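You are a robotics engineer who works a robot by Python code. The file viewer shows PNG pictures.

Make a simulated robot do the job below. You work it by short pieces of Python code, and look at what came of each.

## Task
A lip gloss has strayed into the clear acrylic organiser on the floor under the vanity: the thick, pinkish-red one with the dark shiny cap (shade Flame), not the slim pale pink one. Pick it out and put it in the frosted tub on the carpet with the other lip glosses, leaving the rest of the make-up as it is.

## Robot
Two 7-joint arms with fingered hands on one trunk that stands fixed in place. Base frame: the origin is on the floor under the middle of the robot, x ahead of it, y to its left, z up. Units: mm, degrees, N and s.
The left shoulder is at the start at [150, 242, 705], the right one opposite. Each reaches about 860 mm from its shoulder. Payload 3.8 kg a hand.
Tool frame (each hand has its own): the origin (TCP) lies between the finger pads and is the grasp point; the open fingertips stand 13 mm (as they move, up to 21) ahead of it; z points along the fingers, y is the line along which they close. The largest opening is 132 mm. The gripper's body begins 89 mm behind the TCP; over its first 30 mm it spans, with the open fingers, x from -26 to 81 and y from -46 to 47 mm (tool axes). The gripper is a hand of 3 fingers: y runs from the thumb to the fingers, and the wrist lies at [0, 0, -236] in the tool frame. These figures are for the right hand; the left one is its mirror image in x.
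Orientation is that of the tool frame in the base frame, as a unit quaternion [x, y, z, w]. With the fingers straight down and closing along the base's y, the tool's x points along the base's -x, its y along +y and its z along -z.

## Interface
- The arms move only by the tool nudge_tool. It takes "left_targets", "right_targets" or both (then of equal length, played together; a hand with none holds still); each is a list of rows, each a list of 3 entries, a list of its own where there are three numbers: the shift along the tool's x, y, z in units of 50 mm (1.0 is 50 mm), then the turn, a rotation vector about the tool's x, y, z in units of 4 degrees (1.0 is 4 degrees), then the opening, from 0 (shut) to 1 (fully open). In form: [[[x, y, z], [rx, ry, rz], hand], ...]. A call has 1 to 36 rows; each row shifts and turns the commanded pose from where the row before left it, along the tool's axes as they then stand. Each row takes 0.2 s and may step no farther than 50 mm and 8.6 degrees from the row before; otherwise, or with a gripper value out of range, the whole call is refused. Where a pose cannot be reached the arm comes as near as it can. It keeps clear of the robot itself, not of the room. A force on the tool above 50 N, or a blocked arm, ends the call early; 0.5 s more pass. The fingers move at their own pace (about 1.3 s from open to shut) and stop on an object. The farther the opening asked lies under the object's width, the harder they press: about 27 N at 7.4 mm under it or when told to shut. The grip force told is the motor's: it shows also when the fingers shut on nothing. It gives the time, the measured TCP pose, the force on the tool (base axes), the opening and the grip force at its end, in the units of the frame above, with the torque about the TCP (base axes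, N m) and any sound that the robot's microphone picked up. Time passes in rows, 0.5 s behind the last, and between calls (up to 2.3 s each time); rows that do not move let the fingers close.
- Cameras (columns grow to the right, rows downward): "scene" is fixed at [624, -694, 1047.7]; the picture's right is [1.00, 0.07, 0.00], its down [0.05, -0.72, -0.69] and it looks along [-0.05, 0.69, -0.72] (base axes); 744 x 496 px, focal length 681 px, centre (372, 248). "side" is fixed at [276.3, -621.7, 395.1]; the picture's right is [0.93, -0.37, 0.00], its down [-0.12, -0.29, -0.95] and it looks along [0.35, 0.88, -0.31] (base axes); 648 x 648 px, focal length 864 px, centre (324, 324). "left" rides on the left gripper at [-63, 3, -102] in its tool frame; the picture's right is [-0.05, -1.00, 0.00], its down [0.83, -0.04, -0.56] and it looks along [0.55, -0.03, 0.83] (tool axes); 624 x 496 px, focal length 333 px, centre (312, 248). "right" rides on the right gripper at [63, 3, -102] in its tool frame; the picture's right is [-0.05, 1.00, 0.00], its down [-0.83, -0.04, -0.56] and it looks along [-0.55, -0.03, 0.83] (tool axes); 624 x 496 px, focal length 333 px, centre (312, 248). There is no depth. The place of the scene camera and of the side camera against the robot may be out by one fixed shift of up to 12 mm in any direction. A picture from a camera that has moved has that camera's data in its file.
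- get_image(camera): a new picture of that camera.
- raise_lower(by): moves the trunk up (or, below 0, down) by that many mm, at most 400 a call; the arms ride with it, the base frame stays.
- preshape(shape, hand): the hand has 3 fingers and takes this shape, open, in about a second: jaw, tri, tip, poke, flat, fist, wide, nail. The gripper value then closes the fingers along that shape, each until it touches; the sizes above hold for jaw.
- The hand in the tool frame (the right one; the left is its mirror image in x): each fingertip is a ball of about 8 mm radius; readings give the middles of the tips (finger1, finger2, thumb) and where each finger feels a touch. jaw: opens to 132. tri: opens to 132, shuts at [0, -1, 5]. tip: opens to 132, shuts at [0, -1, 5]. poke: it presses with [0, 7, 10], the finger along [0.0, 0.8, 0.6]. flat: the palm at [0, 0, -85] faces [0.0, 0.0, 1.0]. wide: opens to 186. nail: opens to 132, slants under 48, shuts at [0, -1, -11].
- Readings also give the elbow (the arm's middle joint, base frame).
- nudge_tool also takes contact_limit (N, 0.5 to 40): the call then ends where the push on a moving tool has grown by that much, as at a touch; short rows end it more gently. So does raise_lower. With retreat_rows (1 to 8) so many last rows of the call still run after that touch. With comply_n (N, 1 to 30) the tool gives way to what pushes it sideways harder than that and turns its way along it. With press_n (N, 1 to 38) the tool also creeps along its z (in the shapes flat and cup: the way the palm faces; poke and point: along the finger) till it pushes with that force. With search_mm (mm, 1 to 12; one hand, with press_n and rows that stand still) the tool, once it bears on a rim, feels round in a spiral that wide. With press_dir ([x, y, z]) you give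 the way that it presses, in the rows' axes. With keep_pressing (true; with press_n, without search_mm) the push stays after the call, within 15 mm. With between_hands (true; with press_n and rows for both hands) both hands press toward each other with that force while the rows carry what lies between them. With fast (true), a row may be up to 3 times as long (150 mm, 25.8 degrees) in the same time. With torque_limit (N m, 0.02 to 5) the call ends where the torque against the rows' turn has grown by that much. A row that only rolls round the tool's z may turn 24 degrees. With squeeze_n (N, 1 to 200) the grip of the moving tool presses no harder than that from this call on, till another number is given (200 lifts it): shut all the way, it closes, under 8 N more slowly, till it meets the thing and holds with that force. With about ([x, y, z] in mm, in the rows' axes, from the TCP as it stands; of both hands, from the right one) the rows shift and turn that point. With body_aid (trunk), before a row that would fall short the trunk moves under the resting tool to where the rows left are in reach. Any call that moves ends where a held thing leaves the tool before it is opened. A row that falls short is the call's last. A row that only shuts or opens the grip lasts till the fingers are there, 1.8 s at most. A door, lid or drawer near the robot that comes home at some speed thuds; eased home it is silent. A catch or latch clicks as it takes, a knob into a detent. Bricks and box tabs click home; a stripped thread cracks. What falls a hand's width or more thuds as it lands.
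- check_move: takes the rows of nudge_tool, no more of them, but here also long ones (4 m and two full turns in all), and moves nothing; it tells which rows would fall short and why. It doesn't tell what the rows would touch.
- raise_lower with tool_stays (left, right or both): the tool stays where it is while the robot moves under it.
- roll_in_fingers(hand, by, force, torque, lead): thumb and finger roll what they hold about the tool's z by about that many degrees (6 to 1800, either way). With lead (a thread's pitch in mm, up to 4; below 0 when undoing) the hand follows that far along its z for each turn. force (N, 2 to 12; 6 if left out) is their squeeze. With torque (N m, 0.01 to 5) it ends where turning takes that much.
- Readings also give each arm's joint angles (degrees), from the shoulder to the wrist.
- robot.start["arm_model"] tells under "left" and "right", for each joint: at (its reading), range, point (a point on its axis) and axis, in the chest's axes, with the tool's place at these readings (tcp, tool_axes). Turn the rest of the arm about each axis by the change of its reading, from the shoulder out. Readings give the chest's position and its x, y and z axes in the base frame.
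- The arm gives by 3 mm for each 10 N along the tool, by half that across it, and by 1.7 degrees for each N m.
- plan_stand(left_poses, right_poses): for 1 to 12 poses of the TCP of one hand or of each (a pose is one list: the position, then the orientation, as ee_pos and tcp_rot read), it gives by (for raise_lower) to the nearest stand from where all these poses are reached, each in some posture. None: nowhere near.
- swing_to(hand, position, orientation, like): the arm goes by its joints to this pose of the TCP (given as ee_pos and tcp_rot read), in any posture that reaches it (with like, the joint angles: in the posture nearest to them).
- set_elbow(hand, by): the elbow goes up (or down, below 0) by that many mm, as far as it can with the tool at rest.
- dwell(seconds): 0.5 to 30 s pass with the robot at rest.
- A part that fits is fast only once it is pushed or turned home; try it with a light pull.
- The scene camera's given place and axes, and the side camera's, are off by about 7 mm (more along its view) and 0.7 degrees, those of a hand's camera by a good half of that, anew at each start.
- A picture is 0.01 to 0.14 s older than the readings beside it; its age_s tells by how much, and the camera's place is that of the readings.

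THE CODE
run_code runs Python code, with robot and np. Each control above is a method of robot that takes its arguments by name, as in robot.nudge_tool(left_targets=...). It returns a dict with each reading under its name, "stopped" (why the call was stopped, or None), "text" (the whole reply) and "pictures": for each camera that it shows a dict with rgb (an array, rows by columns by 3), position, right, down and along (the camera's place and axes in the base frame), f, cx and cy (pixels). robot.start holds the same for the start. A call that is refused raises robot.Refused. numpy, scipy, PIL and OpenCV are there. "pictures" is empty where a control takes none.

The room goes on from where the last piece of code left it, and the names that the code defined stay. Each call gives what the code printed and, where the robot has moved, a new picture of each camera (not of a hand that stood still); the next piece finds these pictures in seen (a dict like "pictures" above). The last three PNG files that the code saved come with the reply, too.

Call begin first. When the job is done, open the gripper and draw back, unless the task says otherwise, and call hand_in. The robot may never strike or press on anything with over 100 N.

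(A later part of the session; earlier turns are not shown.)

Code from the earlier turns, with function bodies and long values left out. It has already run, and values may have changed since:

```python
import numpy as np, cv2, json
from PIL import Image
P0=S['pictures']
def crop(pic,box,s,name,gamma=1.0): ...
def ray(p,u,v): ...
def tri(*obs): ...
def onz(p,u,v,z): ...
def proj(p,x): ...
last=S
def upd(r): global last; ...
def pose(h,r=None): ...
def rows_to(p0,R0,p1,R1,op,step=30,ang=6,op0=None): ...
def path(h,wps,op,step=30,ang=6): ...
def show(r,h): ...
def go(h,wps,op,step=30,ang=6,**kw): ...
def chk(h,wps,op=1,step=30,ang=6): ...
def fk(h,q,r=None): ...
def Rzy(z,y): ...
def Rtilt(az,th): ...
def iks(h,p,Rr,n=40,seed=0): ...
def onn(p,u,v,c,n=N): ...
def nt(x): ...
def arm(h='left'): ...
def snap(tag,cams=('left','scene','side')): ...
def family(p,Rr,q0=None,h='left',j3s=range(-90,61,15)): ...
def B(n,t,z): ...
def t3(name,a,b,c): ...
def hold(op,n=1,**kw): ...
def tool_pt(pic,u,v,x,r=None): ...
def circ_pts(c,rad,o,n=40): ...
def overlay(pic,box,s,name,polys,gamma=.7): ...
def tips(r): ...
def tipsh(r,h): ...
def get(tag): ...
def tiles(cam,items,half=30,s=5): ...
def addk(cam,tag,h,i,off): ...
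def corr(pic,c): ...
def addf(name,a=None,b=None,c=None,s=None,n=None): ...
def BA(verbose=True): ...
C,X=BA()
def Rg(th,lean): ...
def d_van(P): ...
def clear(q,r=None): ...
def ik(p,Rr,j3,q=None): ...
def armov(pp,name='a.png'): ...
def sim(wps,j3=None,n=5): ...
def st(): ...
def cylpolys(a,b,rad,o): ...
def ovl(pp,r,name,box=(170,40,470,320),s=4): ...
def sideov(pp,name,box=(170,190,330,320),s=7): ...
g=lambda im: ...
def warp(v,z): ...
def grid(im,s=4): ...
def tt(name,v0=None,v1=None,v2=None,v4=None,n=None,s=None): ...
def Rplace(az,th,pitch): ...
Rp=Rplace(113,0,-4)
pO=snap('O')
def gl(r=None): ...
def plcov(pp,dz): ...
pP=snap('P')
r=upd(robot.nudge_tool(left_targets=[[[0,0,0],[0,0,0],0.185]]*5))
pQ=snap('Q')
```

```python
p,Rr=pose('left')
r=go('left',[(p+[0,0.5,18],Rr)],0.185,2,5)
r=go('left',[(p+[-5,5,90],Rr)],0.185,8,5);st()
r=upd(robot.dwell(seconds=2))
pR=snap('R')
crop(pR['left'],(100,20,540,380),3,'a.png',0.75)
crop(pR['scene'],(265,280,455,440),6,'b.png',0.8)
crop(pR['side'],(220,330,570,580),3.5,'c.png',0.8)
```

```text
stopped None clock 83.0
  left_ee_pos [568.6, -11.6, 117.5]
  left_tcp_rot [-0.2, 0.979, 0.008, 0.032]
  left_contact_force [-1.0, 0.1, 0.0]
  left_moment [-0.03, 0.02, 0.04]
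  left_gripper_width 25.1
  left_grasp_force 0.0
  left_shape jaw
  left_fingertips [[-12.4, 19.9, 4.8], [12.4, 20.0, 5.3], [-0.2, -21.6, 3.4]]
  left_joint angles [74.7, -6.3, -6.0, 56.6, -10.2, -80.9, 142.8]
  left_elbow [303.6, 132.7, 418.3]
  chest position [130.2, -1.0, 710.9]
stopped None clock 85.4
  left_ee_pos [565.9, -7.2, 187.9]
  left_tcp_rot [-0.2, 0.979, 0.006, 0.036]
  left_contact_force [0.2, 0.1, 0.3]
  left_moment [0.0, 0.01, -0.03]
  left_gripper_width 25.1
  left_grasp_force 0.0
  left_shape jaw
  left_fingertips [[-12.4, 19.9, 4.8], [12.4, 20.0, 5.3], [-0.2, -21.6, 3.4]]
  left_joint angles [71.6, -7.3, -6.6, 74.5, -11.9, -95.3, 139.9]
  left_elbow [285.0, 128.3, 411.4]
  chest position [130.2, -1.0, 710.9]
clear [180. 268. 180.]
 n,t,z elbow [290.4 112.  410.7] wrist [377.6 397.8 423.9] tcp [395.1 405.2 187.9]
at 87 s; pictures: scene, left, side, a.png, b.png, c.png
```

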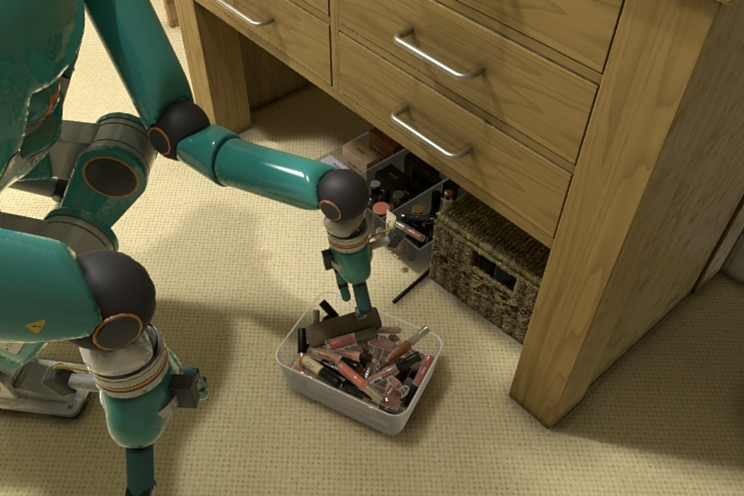

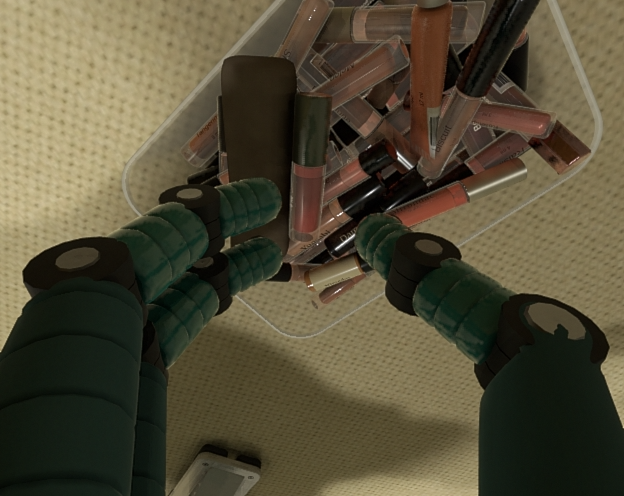

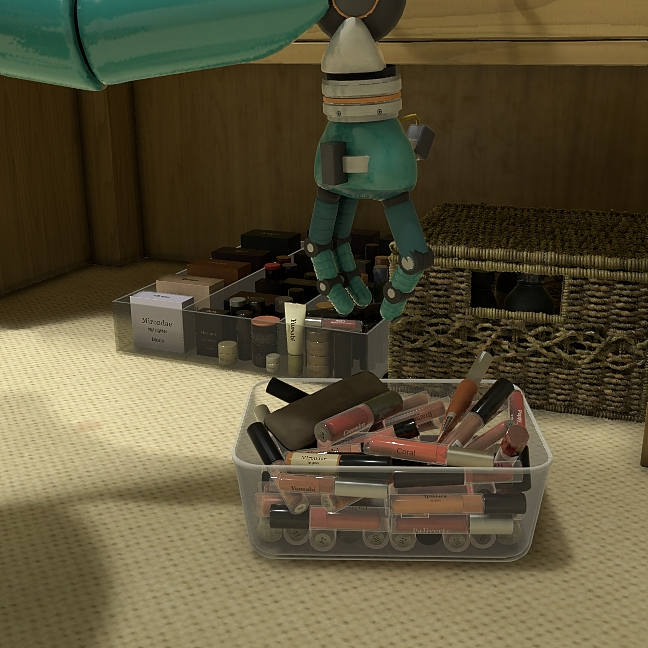

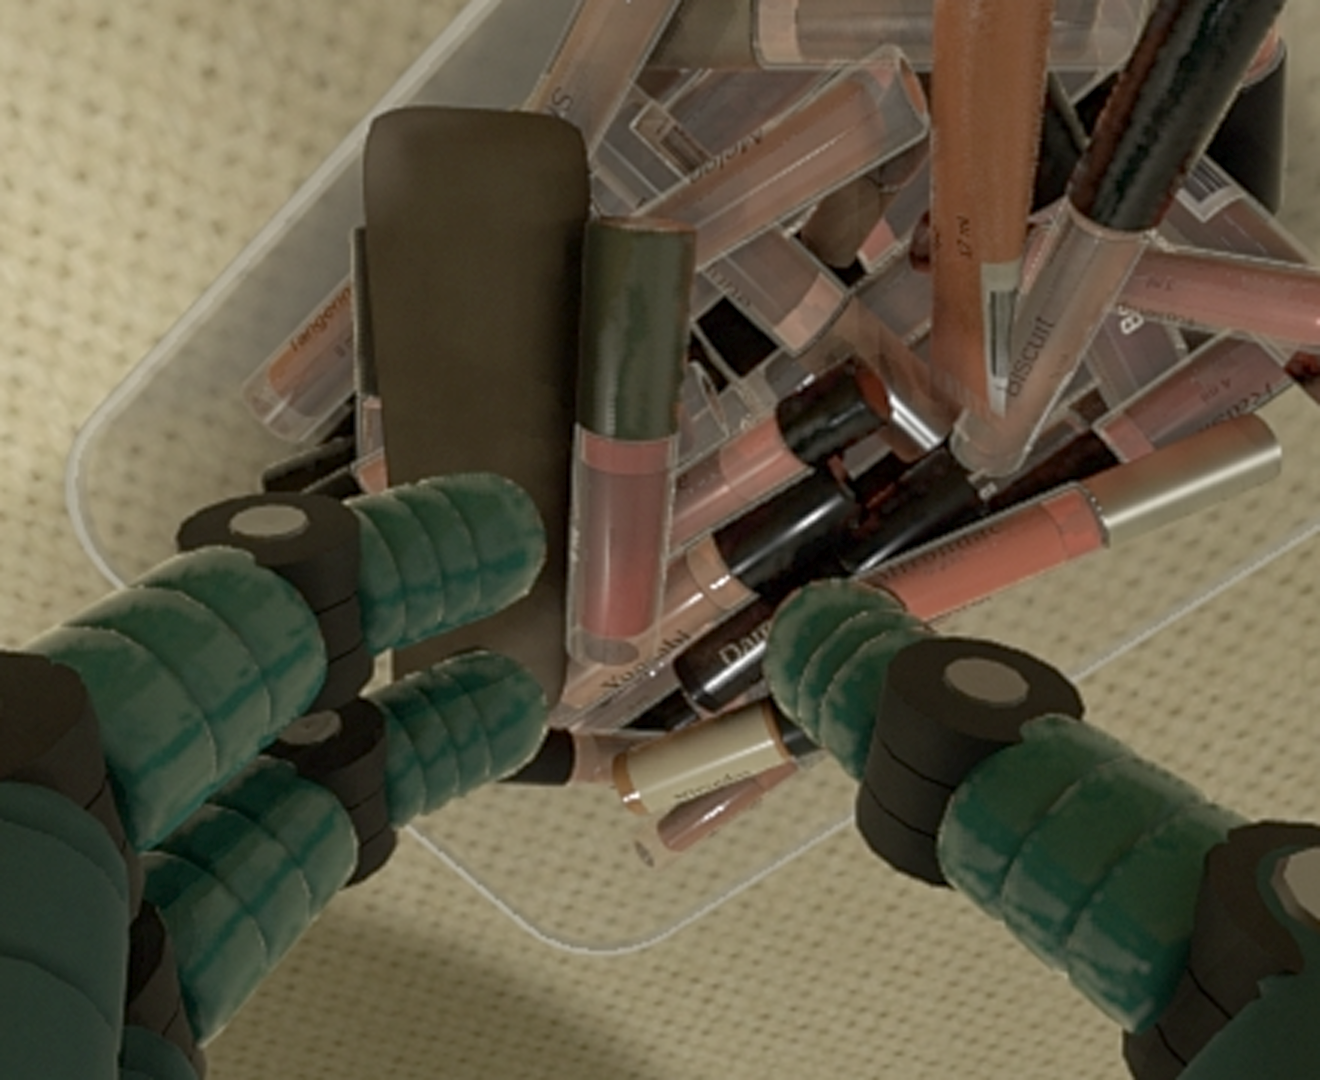

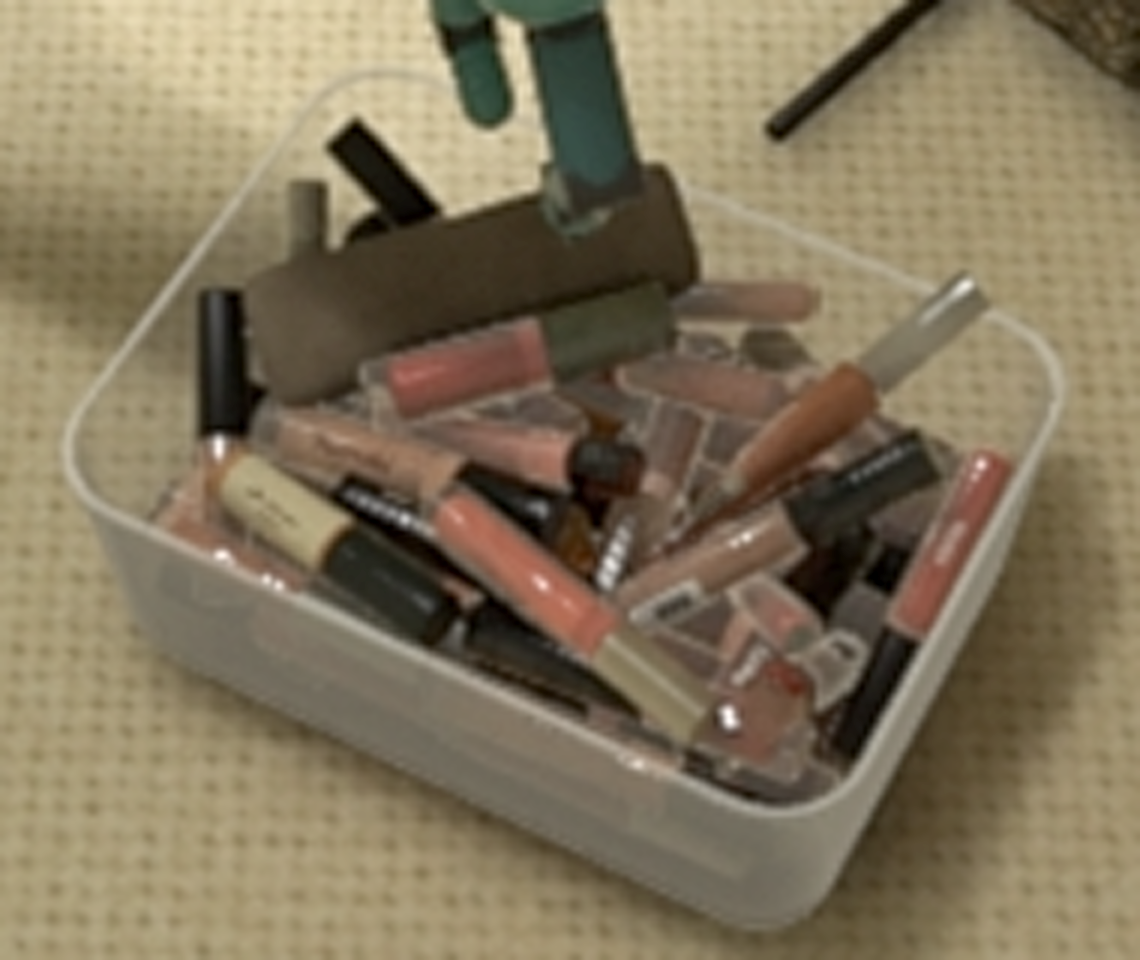

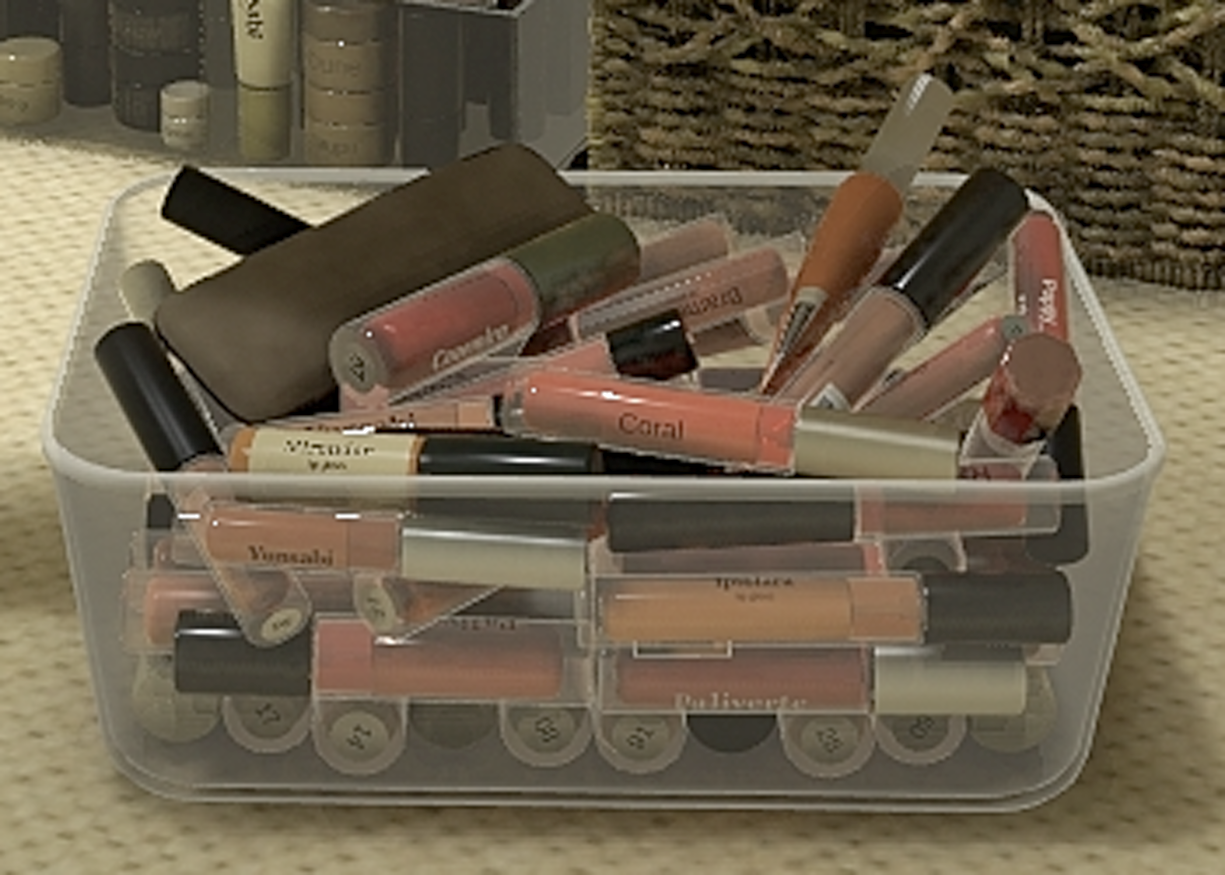

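```python
tt('flame pink end',n=(372,393),s=(357,362));tt('flame cap end',n=(668,312),s=(610,245))
tt('coral end now',n=(437,505),s=(510,398));tt('coral cap now',n=(700,728),s=(955,455));tt('cream end now',n=(222,470),s=(240,462));tt('cream cap now',n=(445,620),s=(598,470))
wp=[(np.array([500,60,260.]),Rtilt(80,5))]
sim(wp,n=3)
r=go('left',wp,0.185,12,4);st()
r=upd(robot.nudge_tool(left_targets=[[[0,0,0],[0,0,0],1]]*2))
r=upd(robot.dwell(seconds=5));show(r,'left')
pS=snap('S',('scene','side'))
def pair(cam,box,s):
    return g(np.hstack([cv2.resize(p[cam]['rgb'][box[1]:box[3],box[0]:box[2]],None,fx=s,fy=s,interpolation=cv2.INTER_CUBIC) for p in (P0,pS)]))
Image.fromarray(pair('scene',(340,110,480,290),5)).save('a.png')
Image.fromarray(pair('side',(100,210,570,580),1.6)).save('b.png')
```

```text
flame pink end [515.4 -24.4  86.7] [0.6, 0.6]
flame cap end [597.2   7.5  90.3] [0.1, 0.1]
coral end now [537.7 -62.8  90.5] [0.3, 0.3]
coral cap now [ 613.8 -127.8   92. ] [0.4, 0.4]
cream end now [476.3 -50.2  81. ] [1.6, 1.6]
cream cap now [543.2 -97.5  87.9] [0.1, 0.1]
   0.0 [177. 270. 177.] [380.7 373.3 447.6] [  68.   -7.   -7.   85.  -13. -103.  126.]
   0.0 [177. 274. 177.] [380.5 348.2 471.6] [  64.   -8.   -7.   94.  -16. -110.  111.]
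   4.8 [181. 295. 181.] [377.4 322.1 494.5] [  61.  -12.   -4.  103.  -23. -115.   93.]
stopped None clock 90.9
  left_ee_pos [498.6, 59.8, 261.8]
  left_tcp_rot [0.087, 0.995, 0.044, 0.004]
  left_contact_force [0.1, -0.2, 0.3]
  left_moment [0.0, -0.02, -0.01]
  left_gripper_width 25.1
  left_grasp_force 0.1
  left_shape jaw
  left_fingertips [[-12.4, 19.9, 4.8], [12.4, 20.0, 5.3], [-0.2, -21.6, 3.4]]
  left_joint angles [82.2, 34.0, -49.8, 104.2, 41.9, -105.9, 150.8]
  left_elbow [381.6, 312.7, 459.3]
  chest position [130.6, -0.7, 710.9]
clear [ 51.  68. 180.]
 n,t,z elbow [490.5  48.6 458.9] wrist [377.5 322.9 497.2] tcp [394.8 310.3 261.8]
stopped None clock 97.4
  left_ee_pos [498.8, 59.4, 261.8]
  left_tcp_rot [0.086, 0.995, 0.044, 0.004]
  left_contact_force [0.9, 0.9, 0.4]
  left_mean force [-0.03, -0.01, 0.02]
  left_moment [-0.02, -0.03, 0.07]
  left_gripper_width 130.6
  left_grasp_force 0.1
  left_shape jaw
  left_fingertips [[-12.4, 74.6, 4.6], [11.9, 74.4, 5.1], [0.2, -75.1, 4.0]]
  left_joint angles [82.2, 33.9, -49.8, 104.1, 41.9, -105.9, 150.9]
  left_elbow [381.6, 312.7, 459.3]
  chest position [130.6, -0.7, 710.9]
at 97 s; pictures: scene, left, side, a.png, b.png
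```

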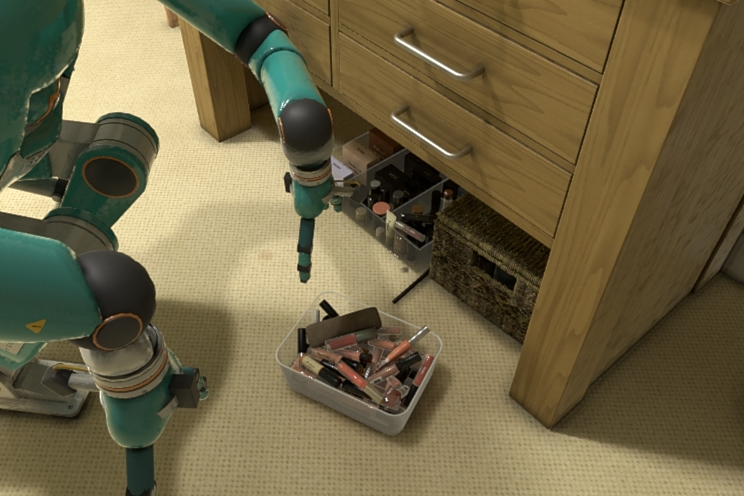

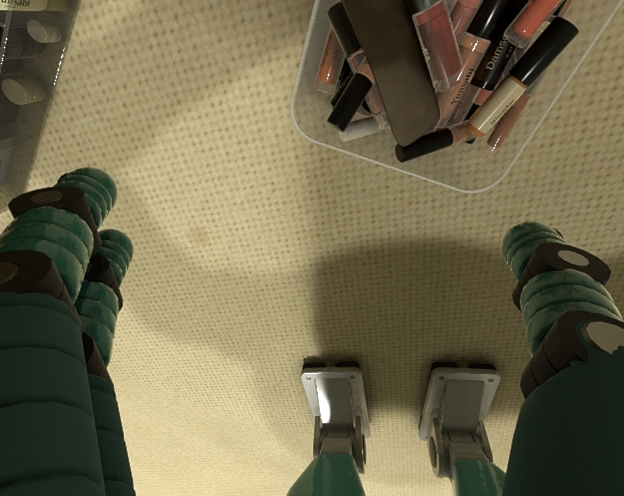

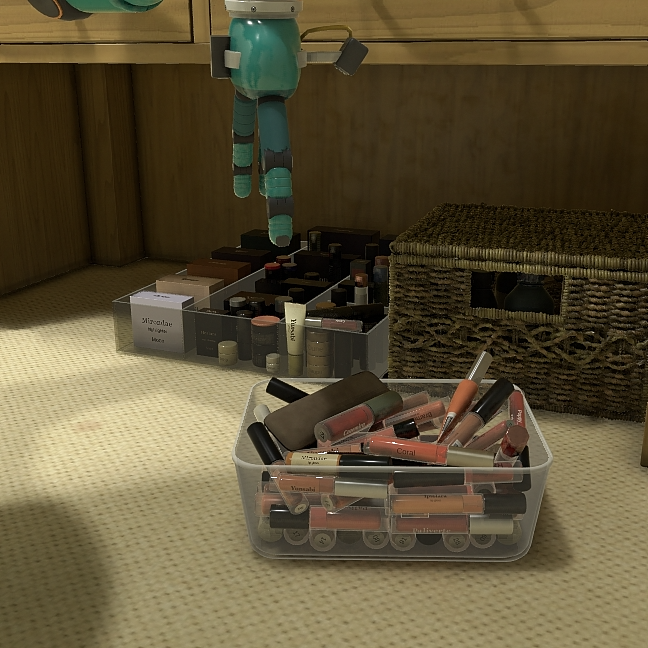

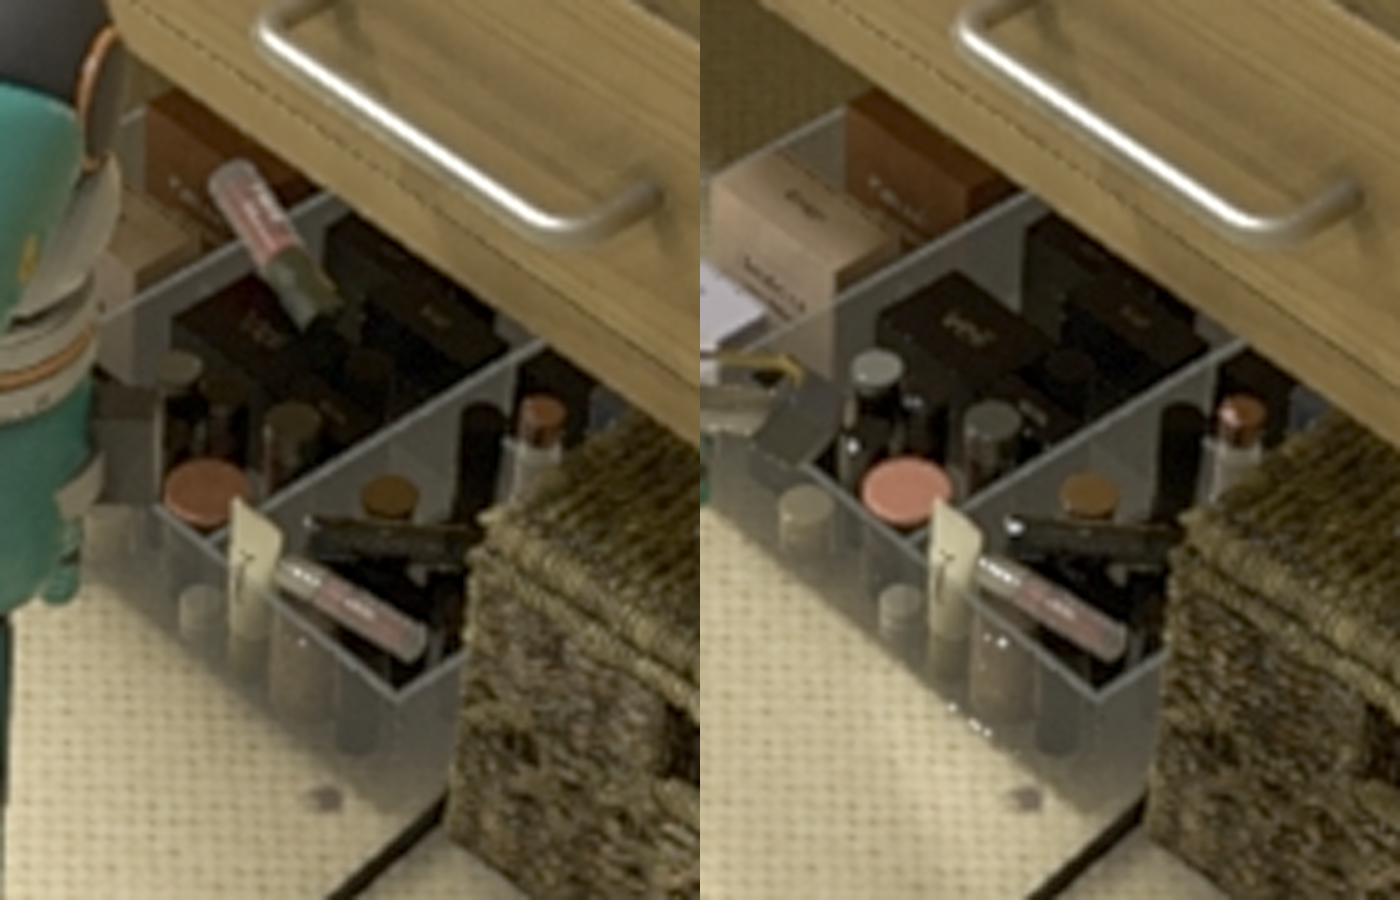

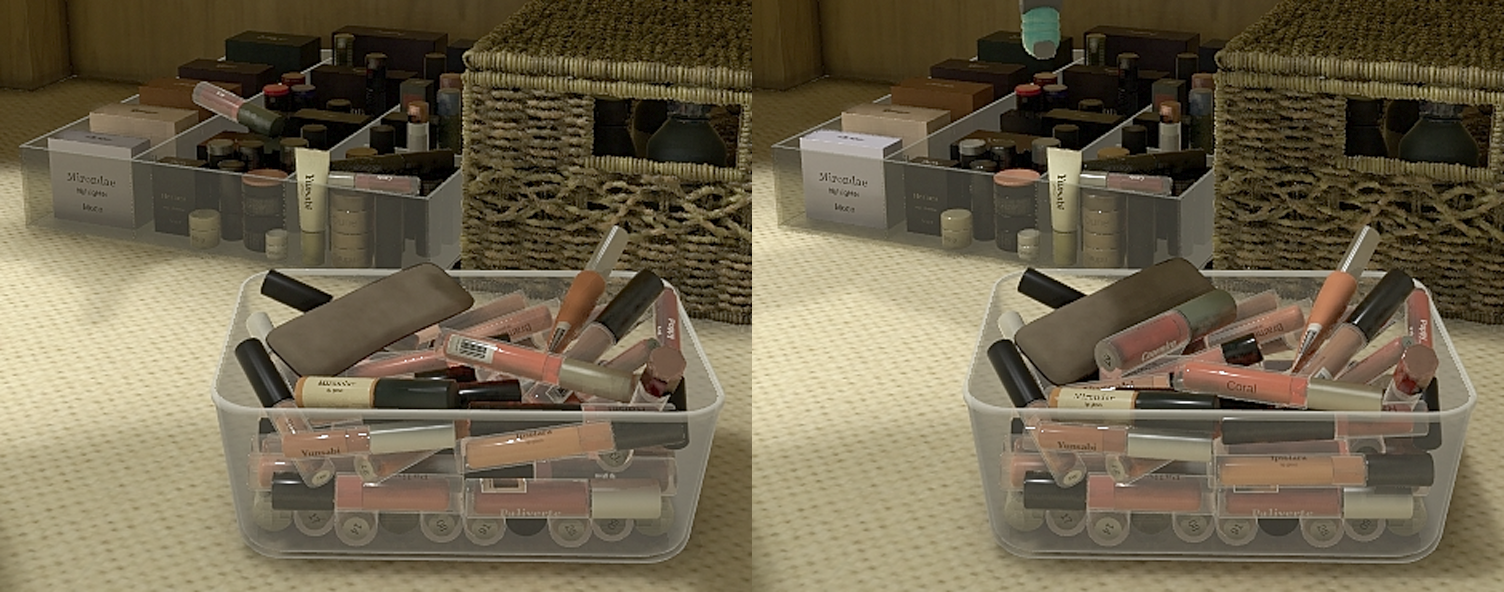

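```python
r=upd(robot.set_elbow(hand='left',by=-35));show(r,'left');st()
```

```text
stopped None clock 98.2
  left_ee_pos [498.6, 59.3, 261.8]
  left_tcp_rot [0.085, 0.995, 0.045, 0.002]
  left_contact_force [0.3, -0.1, -0.5]
  left_moment [-0.01, 0.03, -0.01]
  left_gripper_width 130.6
  left_grasp_force 0.0
  left_shape jaw
  left_fingertips [[-12.4, 74.6, 4.6], [11.9, 74.4, 5.1], [0.2, -75.1, 4.0]]
  left_joint angles [76.1, 27.6, -40.5, 103.8, 33.0, -111.8, 142.9]
  left_elbow [353.2, 291.9, 431.1]
  chest position [131.3, 0.9, 710.8]
clear [ 88.  94. 178.]
 n,t,z elbow [456.4  41.8 429.9] wrist [379.5 322.9 497.6] tcp [394.5 310.6 261.8]
at 98 s; pictures: scene, side
```

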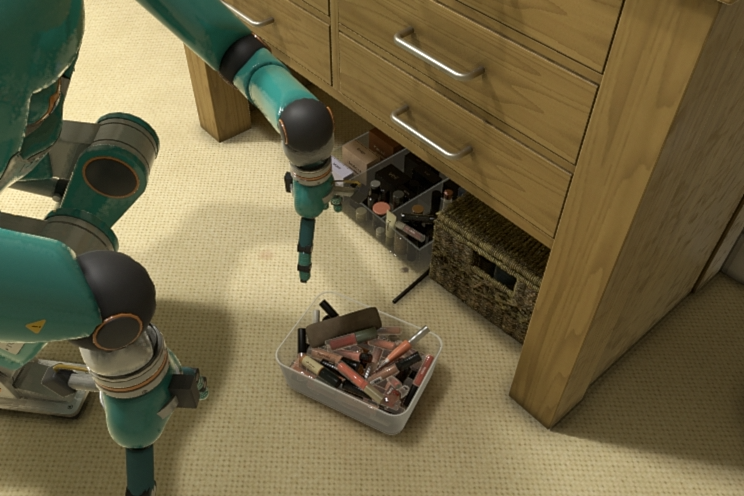

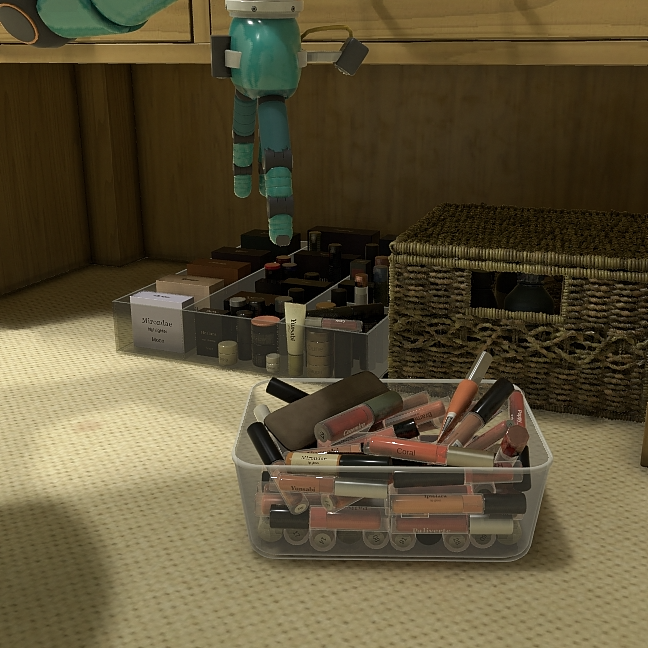

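Request:
hand_in()

```text
Handed in.
```

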